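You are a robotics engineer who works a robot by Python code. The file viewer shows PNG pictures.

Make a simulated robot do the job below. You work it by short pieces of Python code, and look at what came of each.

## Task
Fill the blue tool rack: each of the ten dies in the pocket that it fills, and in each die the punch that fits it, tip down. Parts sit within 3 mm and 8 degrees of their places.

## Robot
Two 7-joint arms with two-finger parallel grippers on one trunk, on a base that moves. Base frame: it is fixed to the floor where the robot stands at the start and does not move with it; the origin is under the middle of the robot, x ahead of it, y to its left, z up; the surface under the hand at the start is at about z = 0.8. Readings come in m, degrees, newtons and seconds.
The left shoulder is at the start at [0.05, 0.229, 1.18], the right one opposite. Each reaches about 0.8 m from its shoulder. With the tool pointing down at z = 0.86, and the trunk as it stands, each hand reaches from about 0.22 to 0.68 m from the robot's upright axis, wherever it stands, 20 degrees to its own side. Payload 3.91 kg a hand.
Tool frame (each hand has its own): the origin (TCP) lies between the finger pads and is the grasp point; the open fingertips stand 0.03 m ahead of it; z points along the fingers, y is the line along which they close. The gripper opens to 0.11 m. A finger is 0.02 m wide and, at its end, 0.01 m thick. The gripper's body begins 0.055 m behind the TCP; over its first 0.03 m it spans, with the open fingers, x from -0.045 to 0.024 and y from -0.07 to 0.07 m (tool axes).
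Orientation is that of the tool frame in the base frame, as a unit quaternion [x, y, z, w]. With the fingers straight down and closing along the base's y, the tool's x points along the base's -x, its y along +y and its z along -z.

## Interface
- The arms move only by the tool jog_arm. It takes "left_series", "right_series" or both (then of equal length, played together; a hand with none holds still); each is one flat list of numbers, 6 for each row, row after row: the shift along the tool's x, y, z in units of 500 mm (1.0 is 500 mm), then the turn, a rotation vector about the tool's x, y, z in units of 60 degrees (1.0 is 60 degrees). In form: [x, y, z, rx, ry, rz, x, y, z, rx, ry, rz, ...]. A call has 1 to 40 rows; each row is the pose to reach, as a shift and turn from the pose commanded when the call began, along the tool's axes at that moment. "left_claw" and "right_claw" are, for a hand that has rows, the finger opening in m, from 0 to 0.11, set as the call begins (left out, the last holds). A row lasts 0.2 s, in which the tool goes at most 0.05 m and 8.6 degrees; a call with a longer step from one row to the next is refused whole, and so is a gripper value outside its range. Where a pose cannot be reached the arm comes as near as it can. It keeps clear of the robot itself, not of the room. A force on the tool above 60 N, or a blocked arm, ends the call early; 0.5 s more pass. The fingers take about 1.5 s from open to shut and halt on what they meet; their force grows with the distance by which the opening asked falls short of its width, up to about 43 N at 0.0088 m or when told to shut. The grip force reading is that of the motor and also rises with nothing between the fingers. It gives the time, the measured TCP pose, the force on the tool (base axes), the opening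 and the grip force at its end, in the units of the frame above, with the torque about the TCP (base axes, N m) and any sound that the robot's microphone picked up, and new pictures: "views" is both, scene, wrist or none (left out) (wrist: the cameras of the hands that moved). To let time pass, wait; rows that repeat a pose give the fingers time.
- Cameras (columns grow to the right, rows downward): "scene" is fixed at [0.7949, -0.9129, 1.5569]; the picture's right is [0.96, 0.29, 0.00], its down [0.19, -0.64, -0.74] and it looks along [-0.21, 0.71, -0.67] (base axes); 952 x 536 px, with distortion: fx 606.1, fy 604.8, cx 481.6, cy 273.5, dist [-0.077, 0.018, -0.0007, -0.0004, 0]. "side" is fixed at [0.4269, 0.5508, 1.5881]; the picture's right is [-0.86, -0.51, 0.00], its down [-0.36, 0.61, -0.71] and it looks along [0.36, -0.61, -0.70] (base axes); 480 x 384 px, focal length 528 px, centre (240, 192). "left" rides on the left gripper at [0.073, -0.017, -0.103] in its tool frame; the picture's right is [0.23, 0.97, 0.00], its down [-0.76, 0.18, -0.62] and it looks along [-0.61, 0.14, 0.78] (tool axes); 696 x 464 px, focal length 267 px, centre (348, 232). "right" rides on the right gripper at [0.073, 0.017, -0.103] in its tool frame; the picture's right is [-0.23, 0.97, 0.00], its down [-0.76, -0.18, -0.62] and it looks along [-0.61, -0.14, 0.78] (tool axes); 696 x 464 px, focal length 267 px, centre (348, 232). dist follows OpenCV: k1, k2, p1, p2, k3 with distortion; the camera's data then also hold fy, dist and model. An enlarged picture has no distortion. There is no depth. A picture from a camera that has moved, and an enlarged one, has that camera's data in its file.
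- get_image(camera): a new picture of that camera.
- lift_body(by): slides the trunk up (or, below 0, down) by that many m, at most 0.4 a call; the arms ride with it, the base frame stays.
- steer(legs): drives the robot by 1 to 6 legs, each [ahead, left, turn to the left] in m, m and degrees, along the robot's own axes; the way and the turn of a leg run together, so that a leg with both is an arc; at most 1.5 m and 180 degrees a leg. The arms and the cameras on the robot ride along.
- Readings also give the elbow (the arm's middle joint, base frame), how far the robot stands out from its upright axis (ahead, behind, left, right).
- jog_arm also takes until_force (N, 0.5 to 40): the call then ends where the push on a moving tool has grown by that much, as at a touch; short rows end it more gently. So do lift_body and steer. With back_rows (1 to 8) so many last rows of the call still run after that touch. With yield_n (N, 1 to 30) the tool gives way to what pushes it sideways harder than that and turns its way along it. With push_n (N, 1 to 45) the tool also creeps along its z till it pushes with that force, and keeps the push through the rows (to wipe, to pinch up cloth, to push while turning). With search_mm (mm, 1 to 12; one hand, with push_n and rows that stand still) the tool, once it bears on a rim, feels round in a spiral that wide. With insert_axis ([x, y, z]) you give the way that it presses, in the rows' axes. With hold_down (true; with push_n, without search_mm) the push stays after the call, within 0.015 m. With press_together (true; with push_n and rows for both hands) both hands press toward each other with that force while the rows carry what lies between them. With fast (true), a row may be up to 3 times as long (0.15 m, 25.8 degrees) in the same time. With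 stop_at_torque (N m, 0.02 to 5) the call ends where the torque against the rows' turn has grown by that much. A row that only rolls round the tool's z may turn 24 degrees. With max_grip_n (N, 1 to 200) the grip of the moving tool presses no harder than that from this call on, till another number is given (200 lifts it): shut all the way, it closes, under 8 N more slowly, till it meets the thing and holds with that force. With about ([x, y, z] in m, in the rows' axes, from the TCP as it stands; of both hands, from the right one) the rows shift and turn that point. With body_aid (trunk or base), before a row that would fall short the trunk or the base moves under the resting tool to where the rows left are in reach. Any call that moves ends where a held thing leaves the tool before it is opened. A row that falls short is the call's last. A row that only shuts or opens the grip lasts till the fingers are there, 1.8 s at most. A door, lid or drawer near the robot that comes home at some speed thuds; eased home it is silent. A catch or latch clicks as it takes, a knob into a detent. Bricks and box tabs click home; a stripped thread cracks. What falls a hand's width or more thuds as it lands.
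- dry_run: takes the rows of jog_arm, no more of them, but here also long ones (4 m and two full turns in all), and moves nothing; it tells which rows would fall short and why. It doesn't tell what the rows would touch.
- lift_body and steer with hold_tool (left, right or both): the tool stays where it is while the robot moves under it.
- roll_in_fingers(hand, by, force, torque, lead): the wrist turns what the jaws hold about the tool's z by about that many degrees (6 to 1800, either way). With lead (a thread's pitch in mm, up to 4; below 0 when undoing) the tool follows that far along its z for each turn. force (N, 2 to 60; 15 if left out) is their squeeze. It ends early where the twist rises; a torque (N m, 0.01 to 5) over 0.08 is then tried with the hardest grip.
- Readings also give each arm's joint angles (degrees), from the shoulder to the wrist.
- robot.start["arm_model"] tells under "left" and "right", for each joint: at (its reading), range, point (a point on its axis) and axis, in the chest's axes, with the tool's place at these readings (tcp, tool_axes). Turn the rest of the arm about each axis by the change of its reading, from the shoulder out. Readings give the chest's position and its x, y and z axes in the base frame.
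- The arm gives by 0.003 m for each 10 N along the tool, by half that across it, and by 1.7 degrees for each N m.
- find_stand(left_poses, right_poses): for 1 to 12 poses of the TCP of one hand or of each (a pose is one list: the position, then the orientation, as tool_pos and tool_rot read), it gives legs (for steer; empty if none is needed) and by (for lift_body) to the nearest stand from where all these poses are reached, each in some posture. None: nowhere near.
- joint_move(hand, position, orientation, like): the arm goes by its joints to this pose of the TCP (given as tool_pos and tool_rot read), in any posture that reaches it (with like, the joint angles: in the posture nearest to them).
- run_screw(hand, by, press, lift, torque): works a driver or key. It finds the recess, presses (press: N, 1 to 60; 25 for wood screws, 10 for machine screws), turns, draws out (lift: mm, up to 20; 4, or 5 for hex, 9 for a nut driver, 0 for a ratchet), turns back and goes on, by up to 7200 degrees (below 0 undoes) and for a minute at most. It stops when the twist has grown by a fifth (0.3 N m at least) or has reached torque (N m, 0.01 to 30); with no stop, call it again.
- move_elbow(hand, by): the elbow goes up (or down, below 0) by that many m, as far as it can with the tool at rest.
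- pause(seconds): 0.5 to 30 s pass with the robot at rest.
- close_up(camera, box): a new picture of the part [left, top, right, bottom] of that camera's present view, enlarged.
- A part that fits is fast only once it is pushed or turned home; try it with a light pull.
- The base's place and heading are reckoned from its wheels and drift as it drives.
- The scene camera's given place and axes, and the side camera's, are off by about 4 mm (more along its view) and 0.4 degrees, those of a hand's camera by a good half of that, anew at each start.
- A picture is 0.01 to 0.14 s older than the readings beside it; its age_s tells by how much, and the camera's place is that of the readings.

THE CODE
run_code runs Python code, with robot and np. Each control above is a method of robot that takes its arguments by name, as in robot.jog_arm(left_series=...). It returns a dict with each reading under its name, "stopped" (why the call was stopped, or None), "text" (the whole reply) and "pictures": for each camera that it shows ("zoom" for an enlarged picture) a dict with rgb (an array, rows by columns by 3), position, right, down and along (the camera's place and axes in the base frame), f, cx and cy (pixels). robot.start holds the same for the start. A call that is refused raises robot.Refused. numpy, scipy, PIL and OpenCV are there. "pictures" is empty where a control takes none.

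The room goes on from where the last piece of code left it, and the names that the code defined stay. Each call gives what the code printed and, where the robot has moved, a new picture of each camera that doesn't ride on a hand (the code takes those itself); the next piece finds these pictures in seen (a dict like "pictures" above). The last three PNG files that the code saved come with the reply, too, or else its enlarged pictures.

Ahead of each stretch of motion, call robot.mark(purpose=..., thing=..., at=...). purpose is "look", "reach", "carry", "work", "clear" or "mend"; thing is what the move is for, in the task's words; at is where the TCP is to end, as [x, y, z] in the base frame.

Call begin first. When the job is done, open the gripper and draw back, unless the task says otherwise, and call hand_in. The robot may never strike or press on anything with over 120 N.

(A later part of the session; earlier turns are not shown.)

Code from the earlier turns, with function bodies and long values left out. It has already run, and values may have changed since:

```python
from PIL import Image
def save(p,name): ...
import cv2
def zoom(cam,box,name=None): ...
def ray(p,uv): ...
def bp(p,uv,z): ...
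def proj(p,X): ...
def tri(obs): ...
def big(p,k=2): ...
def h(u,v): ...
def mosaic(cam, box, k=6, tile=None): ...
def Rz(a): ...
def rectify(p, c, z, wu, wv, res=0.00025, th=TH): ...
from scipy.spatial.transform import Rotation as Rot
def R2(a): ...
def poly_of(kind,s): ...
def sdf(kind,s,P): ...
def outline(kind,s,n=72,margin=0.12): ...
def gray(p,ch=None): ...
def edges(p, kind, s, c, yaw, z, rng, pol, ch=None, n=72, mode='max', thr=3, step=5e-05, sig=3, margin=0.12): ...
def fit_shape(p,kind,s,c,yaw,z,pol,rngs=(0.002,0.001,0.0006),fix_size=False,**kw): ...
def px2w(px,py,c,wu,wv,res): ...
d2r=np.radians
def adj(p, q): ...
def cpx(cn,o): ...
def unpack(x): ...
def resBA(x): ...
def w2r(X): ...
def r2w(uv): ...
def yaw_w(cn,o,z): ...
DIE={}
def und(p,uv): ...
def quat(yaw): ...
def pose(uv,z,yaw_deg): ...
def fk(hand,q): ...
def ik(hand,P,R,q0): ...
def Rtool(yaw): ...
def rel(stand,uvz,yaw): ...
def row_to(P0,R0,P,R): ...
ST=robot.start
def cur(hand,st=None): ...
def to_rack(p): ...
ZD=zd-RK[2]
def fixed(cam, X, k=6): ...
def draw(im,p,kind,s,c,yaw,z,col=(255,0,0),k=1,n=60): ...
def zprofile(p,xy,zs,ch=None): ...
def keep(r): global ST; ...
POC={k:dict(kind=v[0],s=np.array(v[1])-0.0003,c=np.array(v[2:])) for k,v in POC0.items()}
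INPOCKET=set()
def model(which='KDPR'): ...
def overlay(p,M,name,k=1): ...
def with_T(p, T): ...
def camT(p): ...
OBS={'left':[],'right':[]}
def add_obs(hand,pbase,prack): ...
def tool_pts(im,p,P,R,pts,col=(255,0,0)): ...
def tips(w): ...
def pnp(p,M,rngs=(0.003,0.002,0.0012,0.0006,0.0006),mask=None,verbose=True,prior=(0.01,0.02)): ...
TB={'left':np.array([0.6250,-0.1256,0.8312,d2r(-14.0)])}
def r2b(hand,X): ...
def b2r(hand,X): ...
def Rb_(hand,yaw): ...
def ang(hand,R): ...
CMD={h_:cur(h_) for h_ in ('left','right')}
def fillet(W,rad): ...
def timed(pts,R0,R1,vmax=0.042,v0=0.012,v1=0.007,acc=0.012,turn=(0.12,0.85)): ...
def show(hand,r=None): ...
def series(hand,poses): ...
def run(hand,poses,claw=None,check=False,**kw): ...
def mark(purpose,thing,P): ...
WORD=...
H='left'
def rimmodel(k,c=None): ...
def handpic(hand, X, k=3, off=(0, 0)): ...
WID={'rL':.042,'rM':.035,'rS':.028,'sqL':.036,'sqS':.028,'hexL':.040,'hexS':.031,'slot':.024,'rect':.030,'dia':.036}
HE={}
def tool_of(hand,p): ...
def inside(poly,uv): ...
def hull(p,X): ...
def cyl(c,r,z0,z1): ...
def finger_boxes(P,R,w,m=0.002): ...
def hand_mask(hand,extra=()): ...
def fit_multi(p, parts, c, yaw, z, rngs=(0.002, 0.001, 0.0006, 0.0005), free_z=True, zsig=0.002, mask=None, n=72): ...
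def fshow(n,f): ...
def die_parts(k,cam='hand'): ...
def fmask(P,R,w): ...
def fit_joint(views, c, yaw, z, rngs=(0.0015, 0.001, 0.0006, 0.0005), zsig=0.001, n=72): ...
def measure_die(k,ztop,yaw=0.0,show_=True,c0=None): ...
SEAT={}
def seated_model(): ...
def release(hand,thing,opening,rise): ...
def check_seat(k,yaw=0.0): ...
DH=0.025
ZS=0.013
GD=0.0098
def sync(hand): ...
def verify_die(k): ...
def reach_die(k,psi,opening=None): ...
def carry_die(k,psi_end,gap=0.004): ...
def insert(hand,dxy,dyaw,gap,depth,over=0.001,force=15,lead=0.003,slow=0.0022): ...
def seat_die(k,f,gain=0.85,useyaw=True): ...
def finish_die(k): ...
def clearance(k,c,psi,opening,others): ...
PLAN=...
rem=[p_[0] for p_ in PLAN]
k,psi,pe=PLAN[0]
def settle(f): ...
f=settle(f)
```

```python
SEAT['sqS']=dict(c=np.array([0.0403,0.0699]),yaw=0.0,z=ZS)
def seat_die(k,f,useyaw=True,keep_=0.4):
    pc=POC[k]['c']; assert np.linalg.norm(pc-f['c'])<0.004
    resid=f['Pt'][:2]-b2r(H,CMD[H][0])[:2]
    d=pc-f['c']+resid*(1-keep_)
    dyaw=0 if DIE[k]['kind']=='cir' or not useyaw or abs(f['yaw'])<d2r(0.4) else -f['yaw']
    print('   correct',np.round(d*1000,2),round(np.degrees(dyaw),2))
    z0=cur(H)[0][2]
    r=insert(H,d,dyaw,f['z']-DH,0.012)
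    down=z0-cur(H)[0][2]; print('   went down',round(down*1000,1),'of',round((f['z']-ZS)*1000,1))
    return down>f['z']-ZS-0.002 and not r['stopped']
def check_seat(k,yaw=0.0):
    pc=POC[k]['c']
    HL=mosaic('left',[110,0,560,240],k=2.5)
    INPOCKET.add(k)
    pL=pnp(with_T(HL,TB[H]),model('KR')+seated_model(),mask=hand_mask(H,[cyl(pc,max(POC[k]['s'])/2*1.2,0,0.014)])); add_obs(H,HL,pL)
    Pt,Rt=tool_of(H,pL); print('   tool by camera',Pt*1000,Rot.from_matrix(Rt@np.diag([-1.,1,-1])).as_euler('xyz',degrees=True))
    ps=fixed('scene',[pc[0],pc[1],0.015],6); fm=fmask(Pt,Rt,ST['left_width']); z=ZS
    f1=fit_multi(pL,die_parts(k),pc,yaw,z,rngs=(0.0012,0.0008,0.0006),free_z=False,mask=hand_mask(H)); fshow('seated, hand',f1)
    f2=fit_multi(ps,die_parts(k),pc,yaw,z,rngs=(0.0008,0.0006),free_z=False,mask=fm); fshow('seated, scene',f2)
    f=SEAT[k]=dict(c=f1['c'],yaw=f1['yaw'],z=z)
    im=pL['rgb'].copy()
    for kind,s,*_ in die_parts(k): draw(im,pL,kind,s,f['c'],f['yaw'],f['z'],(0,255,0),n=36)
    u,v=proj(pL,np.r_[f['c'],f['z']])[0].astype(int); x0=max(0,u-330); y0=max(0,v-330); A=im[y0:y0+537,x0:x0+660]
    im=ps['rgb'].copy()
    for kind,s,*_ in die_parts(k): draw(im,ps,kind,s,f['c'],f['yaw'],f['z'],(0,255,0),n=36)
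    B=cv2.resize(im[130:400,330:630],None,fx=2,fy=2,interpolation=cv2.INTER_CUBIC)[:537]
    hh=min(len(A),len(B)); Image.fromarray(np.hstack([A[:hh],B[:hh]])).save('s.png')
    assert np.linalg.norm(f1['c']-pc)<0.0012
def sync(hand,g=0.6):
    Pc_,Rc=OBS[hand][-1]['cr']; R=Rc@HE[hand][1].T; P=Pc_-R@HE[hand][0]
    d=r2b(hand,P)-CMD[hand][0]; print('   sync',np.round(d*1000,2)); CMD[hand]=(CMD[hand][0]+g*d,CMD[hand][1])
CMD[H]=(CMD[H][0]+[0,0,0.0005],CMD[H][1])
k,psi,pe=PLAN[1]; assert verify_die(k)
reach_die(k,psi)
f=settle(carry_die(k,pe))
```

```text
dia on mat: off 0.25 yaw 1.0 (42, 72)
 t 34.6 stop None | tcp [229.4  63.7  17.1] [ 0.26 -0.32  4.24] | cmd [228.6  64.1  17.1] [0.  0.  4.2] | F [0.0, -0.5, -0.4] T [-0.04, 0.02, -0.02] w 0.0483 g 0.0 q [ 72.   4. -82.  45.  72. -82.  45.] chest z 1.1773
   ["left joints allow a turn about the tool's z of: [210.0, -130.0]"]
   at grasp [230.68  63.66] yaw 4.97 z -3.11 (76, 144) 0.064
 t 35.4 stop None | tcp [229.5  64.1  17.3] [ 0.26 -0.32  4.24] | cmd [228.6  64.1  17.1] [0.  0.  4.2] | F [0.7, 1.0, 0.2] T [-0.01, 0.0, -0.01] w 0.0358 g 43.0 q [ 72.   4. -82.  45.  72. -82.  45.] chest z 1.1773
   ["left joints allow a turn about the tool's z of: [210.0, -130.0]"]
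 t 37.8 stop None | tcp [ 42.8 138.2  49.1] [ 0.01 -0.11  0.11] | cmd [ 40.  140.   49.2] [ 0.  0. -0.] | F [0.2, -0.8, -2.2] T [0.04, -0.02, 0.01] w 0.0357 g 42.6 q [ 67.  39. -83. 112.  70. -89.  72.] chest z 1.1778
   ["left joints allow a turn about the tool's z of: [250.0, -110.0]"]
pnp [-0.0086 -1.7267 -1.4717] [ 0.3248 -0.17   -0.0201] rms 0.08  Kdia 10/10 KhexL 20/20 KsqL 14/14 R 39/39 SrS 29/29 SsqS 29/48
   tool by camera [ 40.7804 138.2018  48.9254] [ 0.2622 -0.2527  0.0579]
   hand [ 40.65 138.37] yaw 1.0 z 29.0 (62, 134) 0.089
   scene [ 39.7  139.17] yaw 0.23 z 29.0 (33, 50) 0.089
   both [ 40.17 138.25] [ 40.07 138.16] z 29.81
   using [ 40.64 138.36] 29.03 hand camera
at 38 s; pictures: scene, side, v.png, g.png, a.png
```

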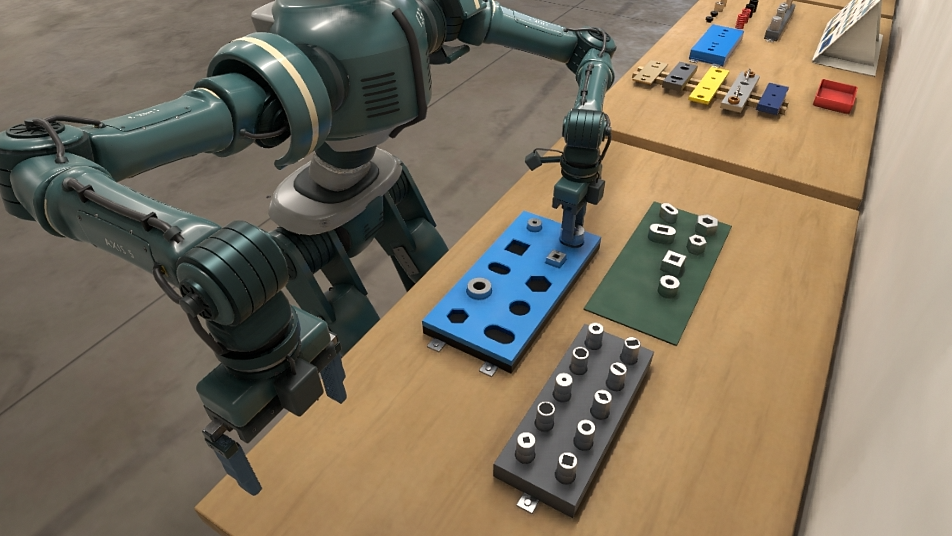

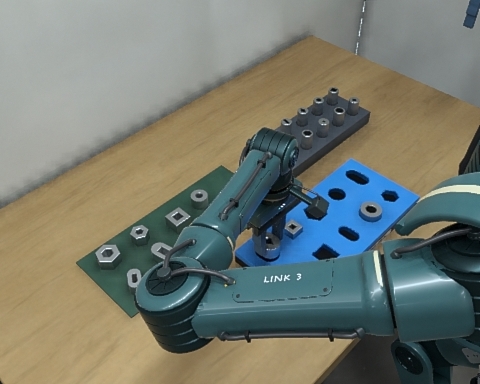

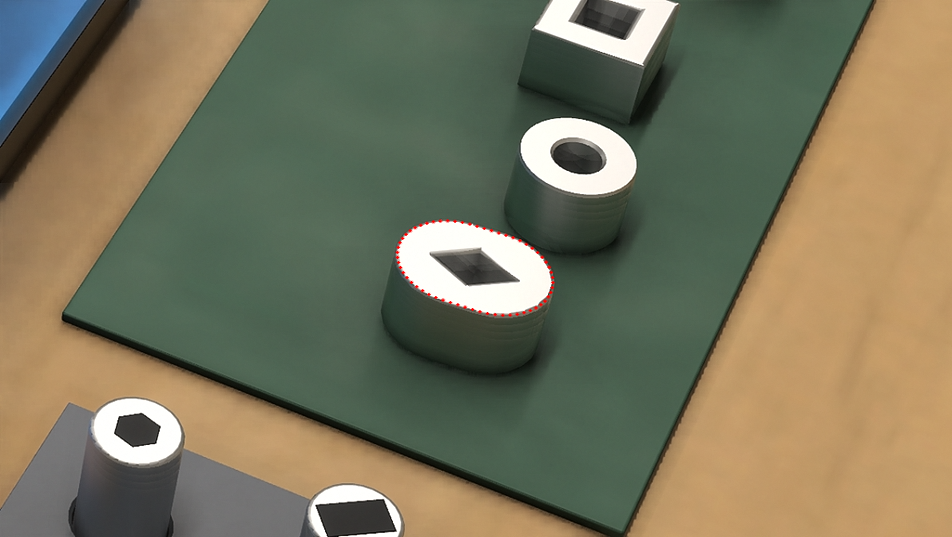

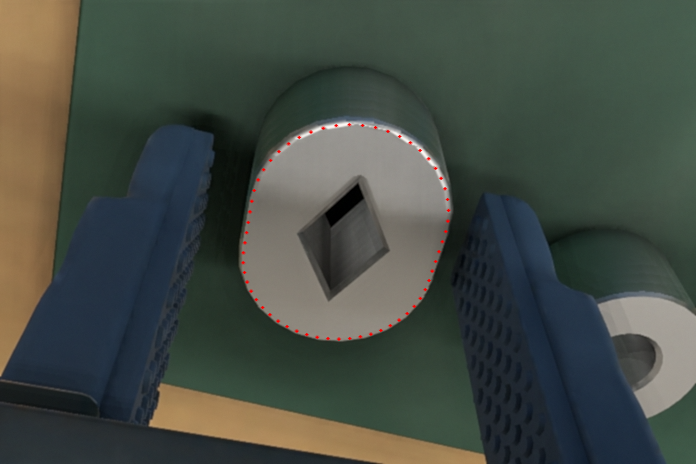

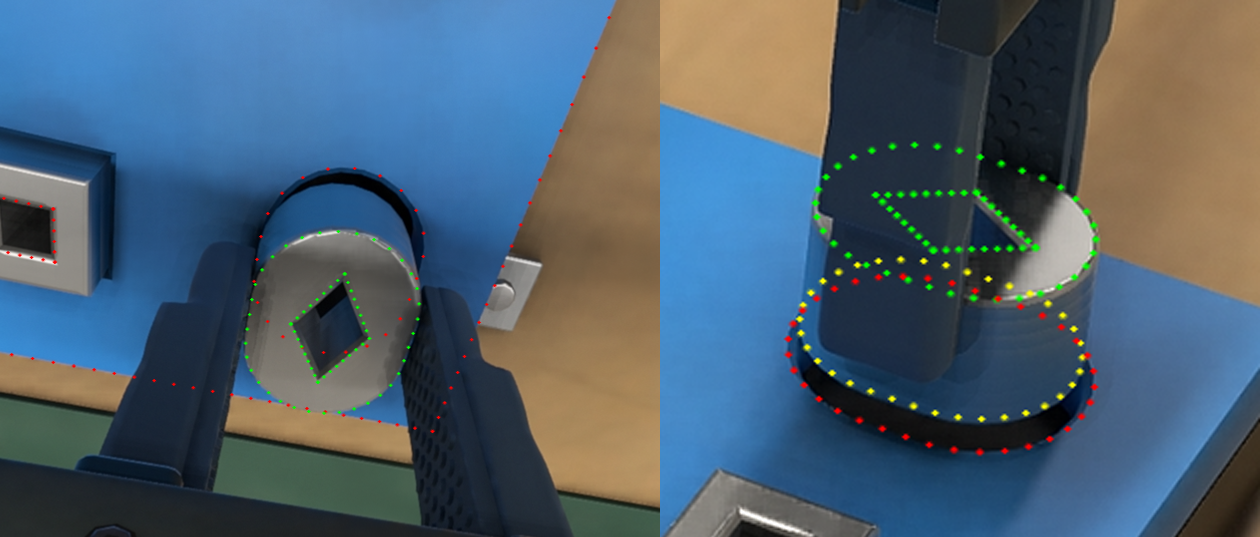

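```python
def refit(k,f,z=None):
    v=DIE[k]; z=z or f['z']; out=[]
    for kind,s,mode in ((v['kind'],v['s'],'inner'),(v['hk'],v['hs'],'outer')):
        o=fit_shape(f['pL'],kind,s,f['c'],f['yaw'],z,0,rngs=(0.001,0.0008,0.0006),ch=0,mode=mode,thr=6,sig=4)
        print('   refit',kind,np.round(o['c']*1000,2),round(np.degrees(o['yaw']),2),np.round(o['s']*1000,2),np.round(s*1000,2),o['n']); out.append(o)
    return out
o=refit(k,f,0.0294)
im=f['pL']['rgb'].copy()
for q in o: draw(im,f['pL'],q['kind'],q['s'],q['c'],q['yaw'],q['z'],(0,255,0),n=30)
u,v=proj(f['pL'],np.r_[f['c'],f['z']])[0].astype(int)
Image.fromarray(cv2.resize(im[v-190:v+120,u-160:u+160],None,fx=3,fy=3,interpolation=cv2.INTER_CUBIC)).save('a.png')
```

```text
refit ob [ 40.72 138.3 ] -0.19 [44.06 35.25] [44.62 34.69] (np.int64(57), 71)
   refit dia [ 40.23 138.24] 0.33 [26.74 17.  ] [27.24 17.05] (np.int64(54), 65)
at 38 s; pictures: a.png
```

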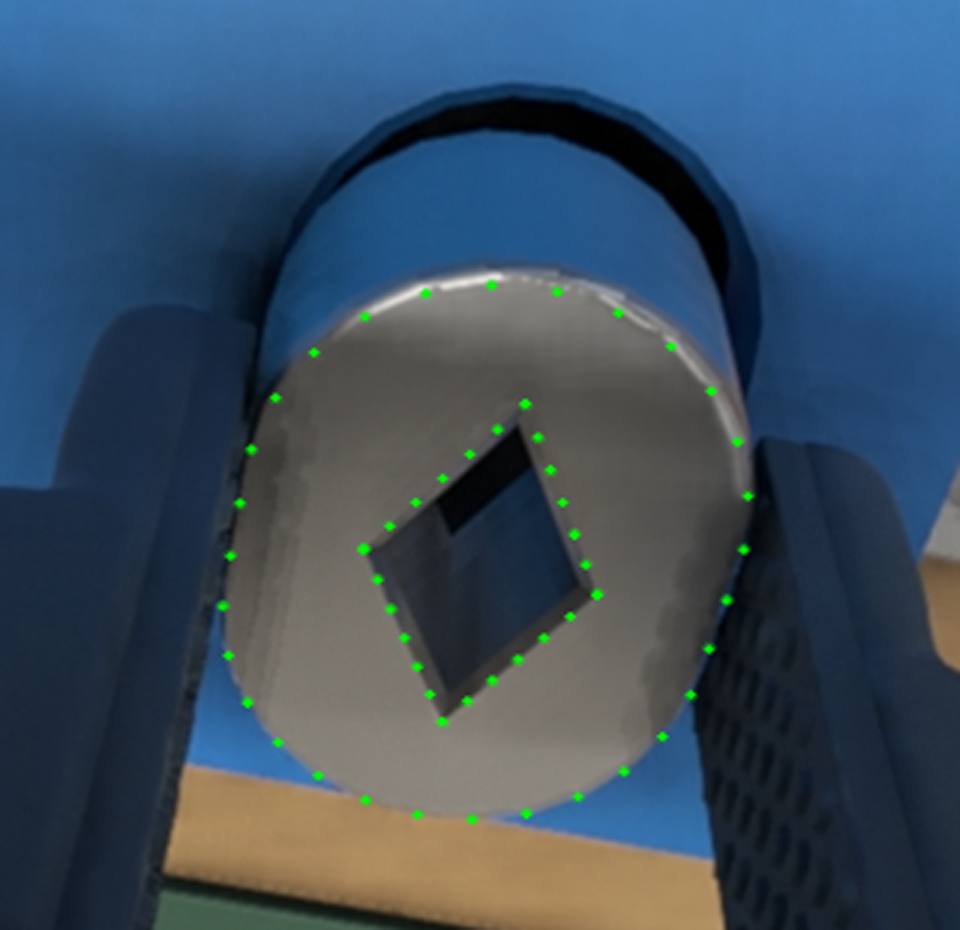

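```python
DIE['dia']['s']=np.array([.0449,.0352]); DIE['dia']['hs']=np.array([.0268,.0170])
f['c']=np.array([.04035,.13827]); f['z']=0.0294; f['yaw']=0.0
assert seat_die(k,f); finish_die(k)
k,psi,pe=PLAN[2]; assert verify_die(k)
reach_die(k,psi)
f=settle(carry_die(k,pe))
```

```text
correct [0.12 0.65] 0.0
 t 39.6 stop None | tcp [ 40.3 141.3  32.7] [ 0.03 -0.23  0.11] | cmd [ 40.1 140.7  31.8] [ 0.  0. -0.] | F [1.4, 0.1, -1.7] T [0.05, -0.04, -0.03] w 0.0357 g 42.4 q [ 66.  39. -84. 111.  68. -88.  72.] chest z 1.1778
   ["left joints allow a turn about the tool's z of: [250.0, -120.0]"]
   went down 16.4 of 16.4
 t 41.0 stop None | tcp [ 38.6 139.8  61.9] [ 0.16 -0.33  0.1 ] | cmd [ 40.1 140.7  59.8] [ 0.  0. -0.] | F [-0.6, -0.6, -0.7] T [-0.01, 0.01, -0.03] w 0.0446 g 0.1 q [ 69.  40. -84. 113.  72. -90.  73.] chest z 1.177
   ["left joints allow a turn about the tool's z of: [250.0, -100.0]"]
pnp [ 0.0195 -0.6907 -1.2043] [ 0.2962 -0.0143  0.1213] rms 0.091  KhexL 22/23 KsqL 15/15 R 42/42 SrS 36/36 SsqS 34/48
   tool by camera [ 38.4668 139.9812  60.5233] [ 0.3088 -0.1875  0.1175]
   seated, hand [ 39.65 139.79] yaw -0.14 z 13.0 (105, 144) 0.08
   seated, scene [ 39.13 139.66] yaw -1.0 z 13.0 (52, 80) 0.096
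   sync [-1.76 -0.25  0.72]
    rM on mat: off 0.09 yaw -0.1 (72, 72)
 t 43.2 stop None | tcp [238.9 125.6  18.5] [ 0.14 -0.21  0.1 ] | cmd [239.6 126.1  17.1] [ 0.  0. -0.] | F [0.7, 0.4, -0.9] T [0.01, 0.01, 0.01] w 0.0467 g 0.1 q [ 72.  12. -82.  49.  74. -82.  37.] chest z 1.1765
   ["left joints allow a turn about the tool's z of: [210.0, -140.0]"]
   at grasp [241.05 126.85] yaw -3.17 z -3.11 (143, 143) 0.048
 t 43.9 stop None | tcp [239.  126.1  18.5] [ 0.14 -0.21  0.1 ] | cmd [239.6 126.1  17.1] [ 0.  0. -0.] | F [1.0, 0.7, 0.8] T [-0.01, -0.02, 0.0] w 0.0342 g 43.0 q [ 72.  12. -82.  49.  74. -82.  37.] chest z 1.1767
   ["left joints allow a turn about the tool's z of: [210.0, -140.0]"]
 t 46.7 stop None | tcp [ 40.4 -69.9  48.4] [ 0.14 -0.21  0.1 ] | cmd [ 40.  -70.   49.2] [ 0.  0. -0.] | F [-0.6, 0.3, -1.9] T [-0.01, 0.02, -0.04] w 0.0342 g 43.2 q [ 70.   1. -87.  85.  70. -91.  84.] chest z 1.1783
   ["left joints allow a turn about the tool's z of: [250.0, -110.0]"]
pnp [ 0.3106 -0.5899 -0.9087] [0.1475 0.0978 0.0272] rms 0.1  KhexL 27/34 KrM 19/19 Krect 48/48 KsqL 14/14 Kslot 39/39 KhexS 10/10 R 62/62 SrL 26/26 SsqS 36/48
   tool by camera [ 40.6547 -69.9003  48.6325] [ 0.194  -0.0674  0.1523]
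   hand [ 40.13 -70.12] yaw -0.04 z 29.0 (104, 144) 0.106
   scene [ 40.89 -70.25] yaw -0.07 z 29.0 (45, 52) 0.077
   both [ 40.44 -70.05] [ 40.65 -69.76] z 28.48
   using [ 40.29 -70.08] 28.73 hand camera
at 47 s; pictures: scene, side, v.png, g.png, a.png
```

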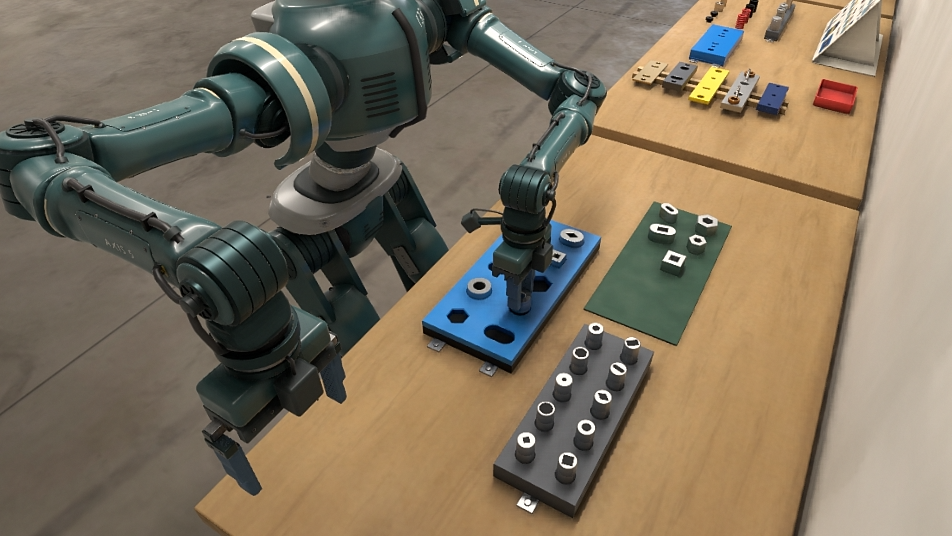

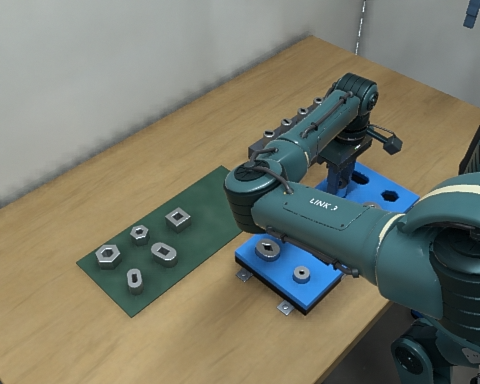

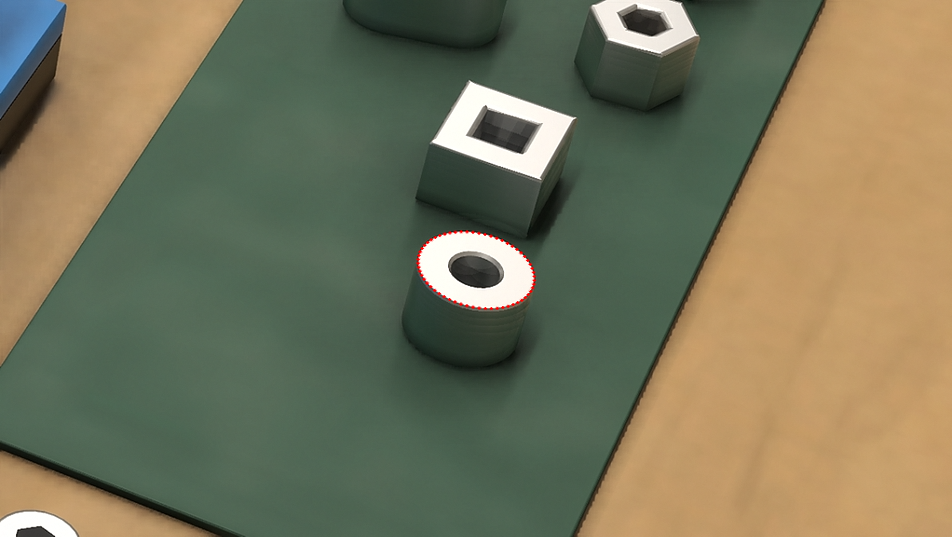

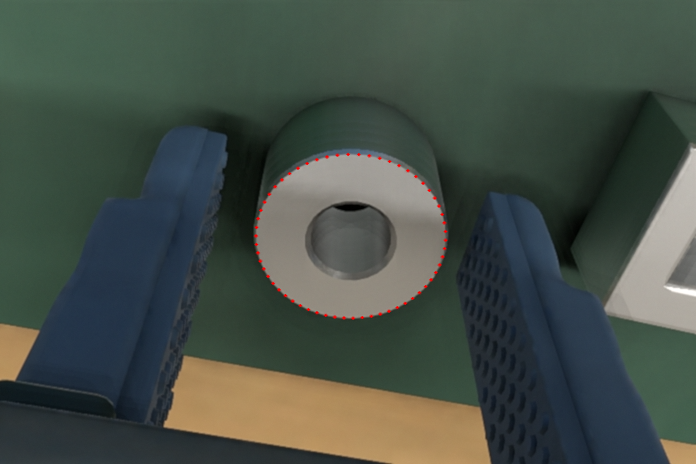

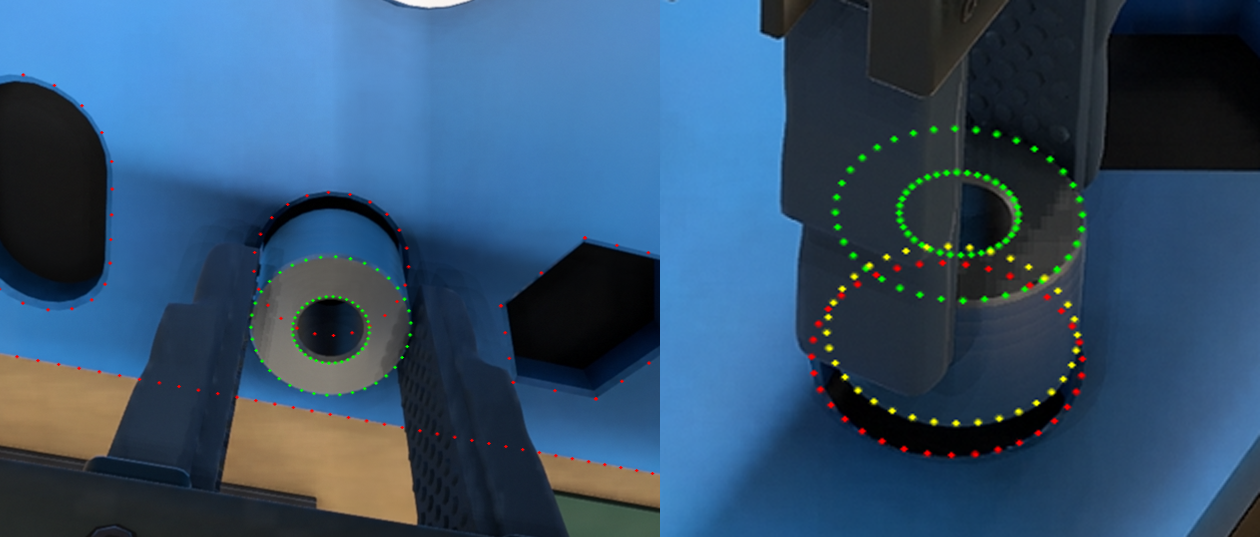

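```python
assert seat_die(k,f); finish_die(k)
k,psi,pe=PLAN[3]; assert verify_die(k)
reach_die(k,psi)
f=settle(carry_die(k,pe)); o=refit(k,f)
```

```text
correct [0.11 0.14] 0.0
 t 48.3 stop None | tcp [ 40.2 -69.4  34.5] [ 0.14 -0.21  0.1 ] | cmd [ 40.1 -69.9  32.5] [ 0.  0. -0.] | F [-1.1, 2.0, 2.8] T [0.07, 0.06, 0.0] w 0.0342 g 43.1 q [ 69.   1. -88.  84.  69. -89.  83.] chest z 1.1784
   ["left joints allow a turn about the tool's z of: [250.0, -110.0]"]
   went down 13.9 of 15.7
 t 50.1 stop None | tcp [ 40.4 -68.3  61.1] [ 0.16 -0.33  0.1 ] | cmd [ 40.1 -69.9  60.5] [ 0.  0. -0.] | F [0.2, -0.1, 0.5] T [-0.04, 0.02, 0.02] w 0.0438 g 0.1 q [ 71.   2. -86.  86.  70. -92.  84.] chest z 1.1783
   ["left joints allow a turn about the tool's z of: [250.0, -100.0]"]
pnp [-0.8676 -1.3392 -0.9525] [ 0.0942  0.0321 -0.0502] rms 0.102  KhexL 27/33 Krect 45/45 KsqL 23/23 Kslot 39/39 KhexS 10/10 R 61/61 SrL 26/27 SsqS 34/48 Sdia 14/19
   tool by camera [ 40.4653 -68.3826  59.6427] [ 0.1166 -0.2058  0.1184]
   seated, hand [ 40.48 -70.05] yaw -0.04 z 13.0 (130, 143) 0.075
   seated, scene [ 40.45 -70.23] yaw -0.0 z 13.0 (53, 62) 0.091
   sync [ 0.71  1.35 -0.82]
    sqL on mat: off 0.75 yaw -0.1 (49, 72)
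 t 52.9 stop None | tcp [226.3 193.4  18.7] [ 0.    0.   -1.06] | cmd [227.3 194.   17.1] [ 0.   0.  -0.8] | F [-0.4, -0.7, 1.0] T [0.03, -0.02, -0.03] w 0.0481 g 0.0 q [ 71.  24. -82.  59.  75. -82.  34.] chest z 1.1781
   ["left joints allow a turn about the tool's z of: [200.0, -140.0]"]
   at grasp [228.99 194.47] yaw -0.9 z -3.11 (41, 139) 0.052
Traceback (most recent call last):
  File "code39", line 4, in <module>
    reach_die(k,psi)
    ~~~~~~~~~^^^^^^^
  File "code32", line 28, in reach_die
    assert np.linalg.norm(f['c']-c)<0.003 and f['n'][0]>50
           ^^^^^^^^^^^^^^^^^^^^^^^^^^^^^^^^^^^^^^^^^^^^^^^
AssertionError
at 53 s; pictures: scene, side, s.png, v.png, g.png
```

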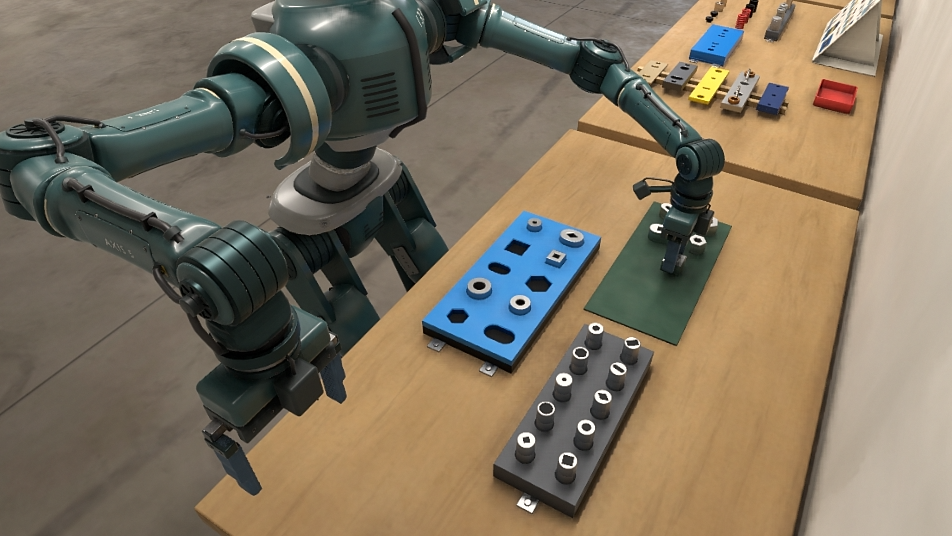

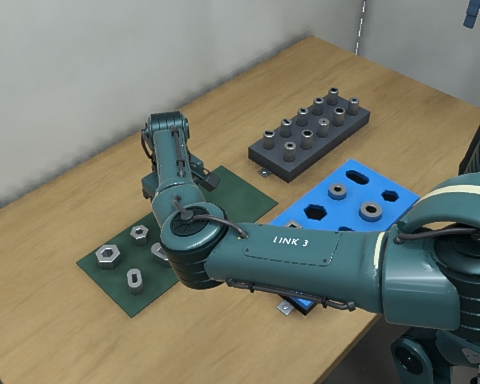

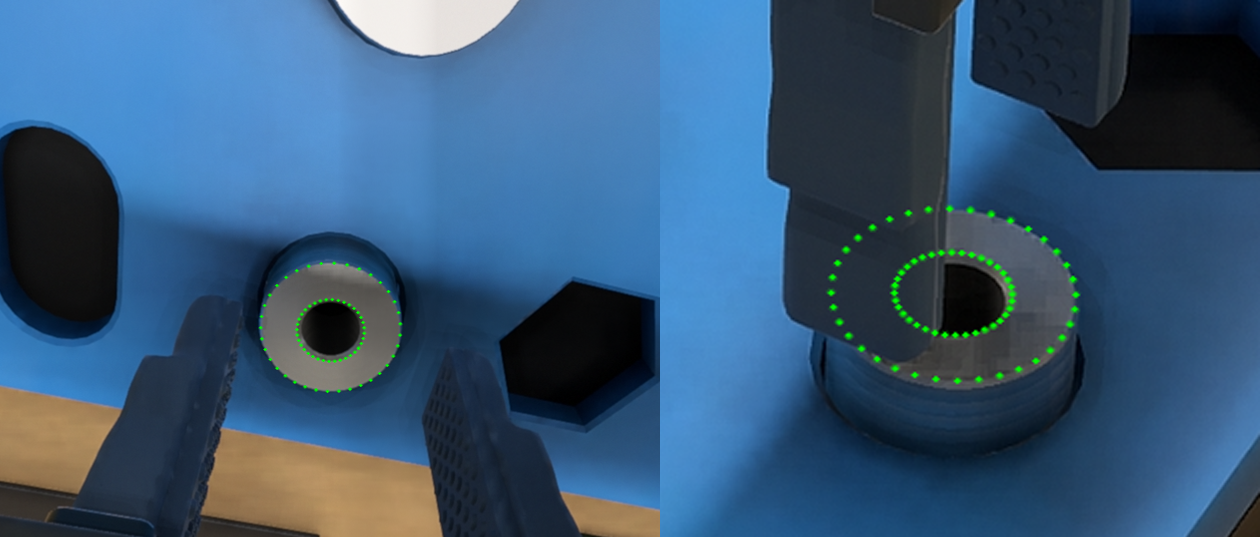

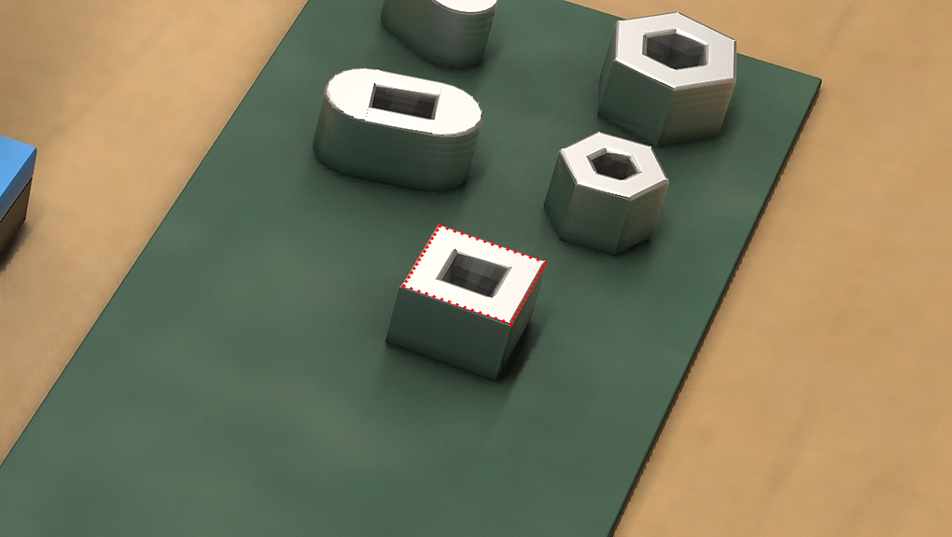

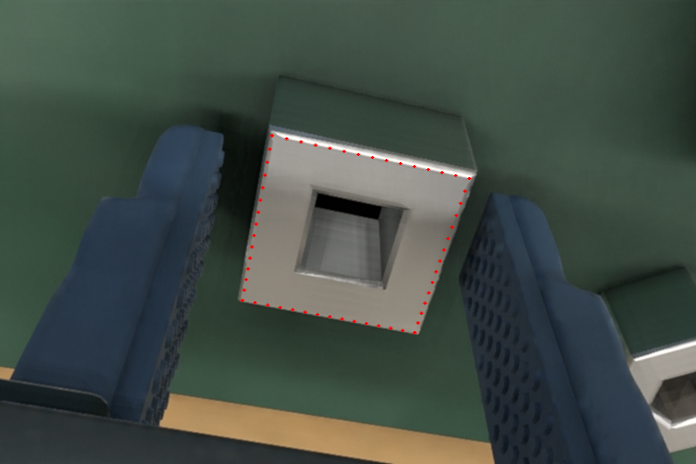

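```python
for j,s,hs in (('sqL',[35.2],[17.5]),('hexL',[39.2],[20.5]),('hexS',[30.2],[14.5]),('rect',[51.1,29.2],[21.5,14.5]),('slot',[41.1,23.2],[22.5,10.5]),('sqS',[27.2],[12.5])):
    DIE[j]['s']=np.array(s)/1000; DIE[j]['hs']=np.array(hs)/1000
def reach_die(k,psi,opening=None):
    c=DIE[k]['c']; P0,R0=CMD[H]
    Pend=r2b(H,[c[0],c[1],ZD-GD+0.03]); ztop=r2b(H,[0,0,0.070])[2]
    mid=np.r_[P0[:2]*0.75+Pend[:2]*0.25,ztop]
    poses=timed(fillet([P0,mid,np.r_[Pend[:2],ztop],Pend],[(0.05,0.05),(0.06,0.034)]),R0,Rb_(H,psi),v0=0.014,v1=0.005,turn=(0.05,0.75))
    mark('reach',WORD[k]+' die',Pend)
    r=run(H,poses,claw=opening or WID[k]+0.012,check=True)
    assert not r['stopped']
    p=with_T(handpic(H,[c[0],c[1],ZD],3),TB[H]); v=DIE[k]
    f=fit_multi(p,die_parts(k),c,d2r(v['yaw']),ZD,rngs=(0.003,0.002,0.001,0.0006)); fshow('at grasp',f)
    im=p['rgb'].copy(); draw(im,p,v['kind'],v['s'],f['c'],f['yaw'],f['z']); Image.fromarray(im).save('g.png')
    assert np.linalg.norm(f['c']-c)<0.0035 and f['n'][0]>40
f=settle(carry_die(k,pe)); o=refit(k,f)
```

```text
t 53.4 stop None | tcp [226.4 193.7  18.6] [ 0.    0.   -0.95] | cmd [227.3 194.   17.1] [ 0.   0.  -0.8] | F [0.7, 0.8, 0.6] T [0.03, 0.0, -0.01] w 0.035 g 42.8 q [ 71.  24. -82.  59.  75. -82.  34.] chest z 1.1781
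   ["left joints allow a turn about the tool's z of: [200.0, -140.0]"]
 t 56.2 stop None | tcp [-39.2  68.9  49.2] [ 0.13 -0.1   0.11] | cmd [-40.   70.   49.2] [ 0.  0. -0.] | F [-0.1, 0.1, -1.9] T [0.01, -0.02, 0.0] w 0.0353 g 43.0 q [ 65.  28. -88. 121.  66. -93.  92.] chest z 1.1792
   ["left joints allow a turn about the tool's z of: [270.0, -90.0]"]
pnp [-0.7164  0.5859 -1.1725] [0.1465 0.1092 0.0935] rms 0.088  KhexL 12/12 Kslot 48/48 R 66/66 SrS 42/43
   tool by camera [-40.0562  68.9334  48.1673] [0.3141 0.1982 0.0915]
   hand [-40.74  68.62] yaw 0.56 z 29.0 (84, 135) 0.094
   scene [-39.25  67.2 ] yaw -0.08 z 29.0 (34, 51) 0.085
   both [-39.95  68.81] [-40.02  68.73] z 27.65
   using [-40.31  68.72] 28.27 hand camera
   refit sq [-39.85  68.25] -0.2 [33.86] [35.2] (np.int64(55), 69)
   refit sq [-39.92  68.97] 0.07 [16.98] [17.5] (np.int64(49), 72)
at 56 s; pictures: scene, side, a.png
```

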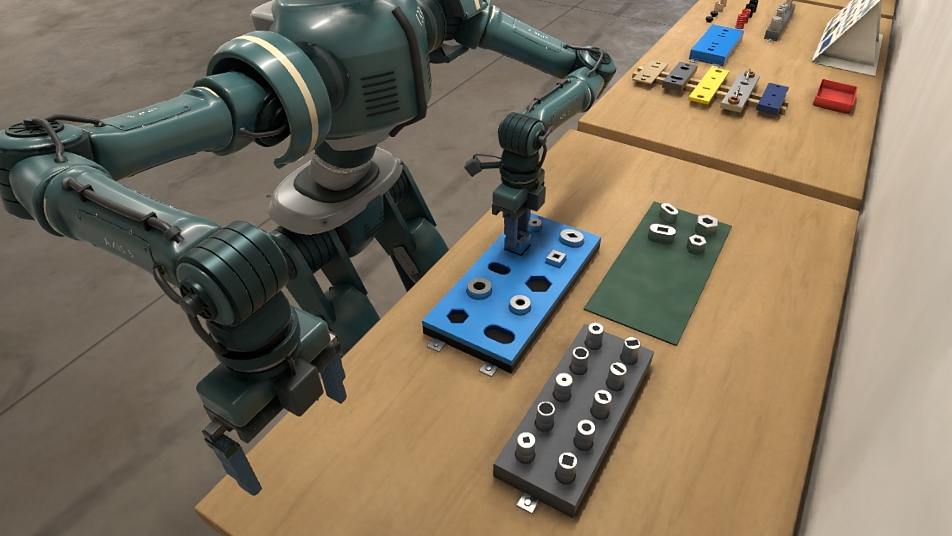

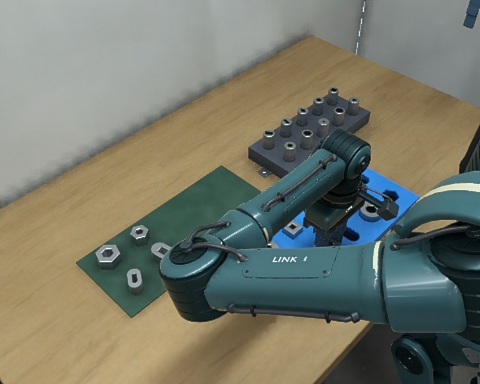

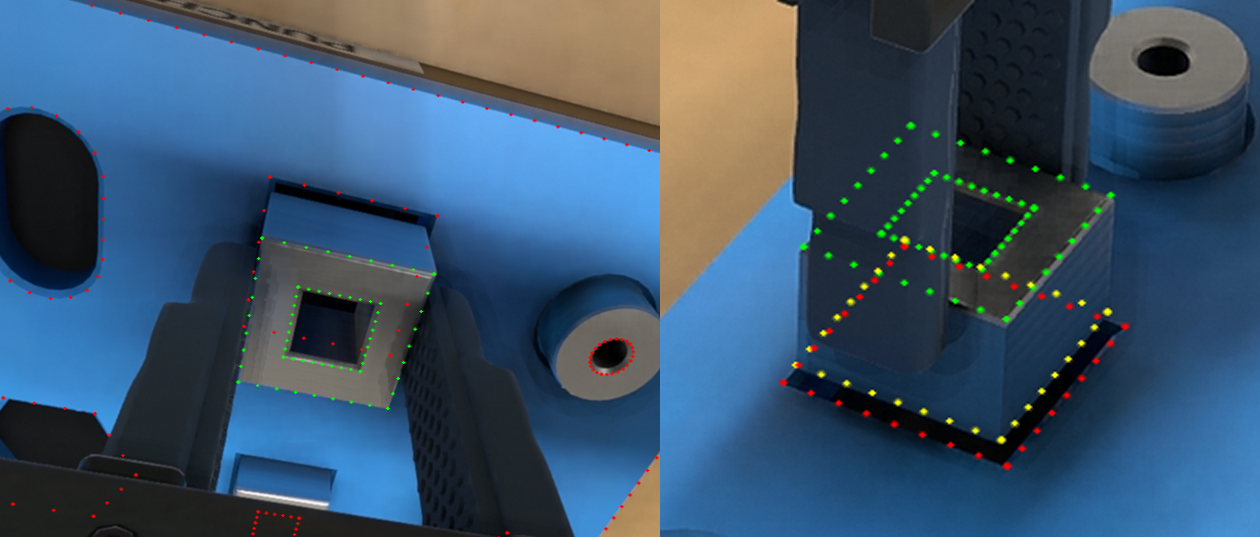

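```python
f['c']=np.array([-.0400,.06885]); f['z']=0.0281; f['yaw']=0.0
assert seat_die(k,f,keep_=0.5); finish_die(k)
k,psi,pe=PLAN[4]; assert verify_die(k)
reach_die(k,psi)
f=settle(carry_die(k,pe)); o=refit(k,f)
```

```text
correct [-0.03  0.62] 0.0
 t 58.1 stop None | tcp [-40.1  69.6  34.7] [ 0.14 -0.21 -0.02] | cmd [-40.   70.6  33.1] [ 0.  0. -0.] | F [-1.4, 2.3, 1.9] T [0.06, 0.09, 0.04] w 0.0353 g 42.7 q [ 64.  28. -89. 120.  64. -92.  91.] chest z 1.1793
   ["left joints allow a turn about the tool's z of: [270.0, -90.0]"]
   went down 14.5 of 15.1
 t 59.9 stop None | tcp [-39.6  71.6  61.2] [-0.1  -0.13  0.11] | cmd [-40.   70.6  61.1] [ 0.  0. -0.] | F [0.5, 0.0, 0.1] T [0.02, 0.01, -0.02] w 0.045 g 0.0 q [ 66.  29. -86. 123.  68. -95.  92.] chest z 1.1792
   ["left joints allow a turn about the tool's z of: [270.0, -90.0]"]
pnp [ 1.0721 -0.1748 -1.0944] [ 0.1407  0.1032 -0.0297] rms 0.081  KhexL 10/10 Kslot 48/48 R 66/66 SrL 11/11 SrS 41/41 SsqS 12/12 SrM 17/17
   tool by camera [-39.7747  70.8774  61.5636] [ 0.0504 -0.0344  0.0543]
   seated, hand [-39.43  69.55] yaw -0.31 z 13.0 (64, 140) 0.07
   seated, scene [-39.96  70.16] yaw 0.21 z 13.0 (44, 81) 0.082
   sync [0.31 0.19 0.46]
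    rect on mat: off 0.61 yaw 0.1 (37, 72)
 t 62.6 stop None | tcp [181.5 268.2  18.5] [ 0.01 -0.34 11.59] | cmd [179.8 269.   17.1] [ 0.   0.  11.5] | F [-0.2, 0.0, 0.3] T [0.02, 0.0, 0.01] w 0.0423 g 0.0 q [ 68.  40. -81.  76.  75. -81.  47.] chest z 1.1793
   ["left joints allow a turn about the tool's z of: [220.0, -130.0]"]
   at grasp [180.56 269.18] yaw 11.19 z -2.76 (130, 142) 0.068
 t 63.1 stop None | tcp [181.  268.5  19.1] [ 0.01 -0.34 11.59] | cmd [179.8 269.   17.1] [ 0.   0.  11.5] | F [0.0, 0.7, 0.4] T [0.05, 0.04, 0.05] w 0.0296 g 43.1 q [ 68.  40. -81.  76.  75. -81.  47.] chest z 1.1793
   ["left joints allow a turn about the tool's z of: [220.0, -130.0]"]
 t 66.7 stop None | tcp [  41.5 -141.6   48.2] [-0.03  0.23  0.11] | cmd [  40.  -140.    49.2] [ 0.  0. -0.] | F [-0.3, 1.0, -2.0] T [0.0, -0.01, 0.01] w 0.0292 g 42.8 q [ 70. -13. -87.  69.  69. -90.  81.] chest z 1.179
   ["left joints allow a turn about the tool's z of: [250.0, -100.0]"]
pnp [ 0.8198  0.0912 -1.3381] [0.153  0.0696 0.0446] rms 0.101  KhexL 38/46 Krect 6/6 Kslot 11/12 KhexS 25/25 R 60/60 SrL 48/48 SrM 48/48
   tool by camera [  41.2143 -141.088    47.5468] [ 0.1634  0.2862 -0.0376]
   hand [  39.64 -141.5 ] yaw -0.28 z 29.0 (69, 107) 0.09
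   scene [  40.35 -142.67] yaw -1.52 z 29.0 (36, 48) 0.105
   both [  40.22 -141.37] [  39.9  -141.84] z 28.0
   using [  40.42 -141.32] 27.65 hand camera
   refit ob [  40.   -141.19] -0.22 [49.39 28.93] [51.1 29.2] (np.int64(56), 71)
   refit rect [  39.87 -141.23] -0.32 [20.63 14.43] [21.5 14.5] (np.int64(64), 67)
at 67 s; pictures: scene, side, v.png, g.png, a.png
```

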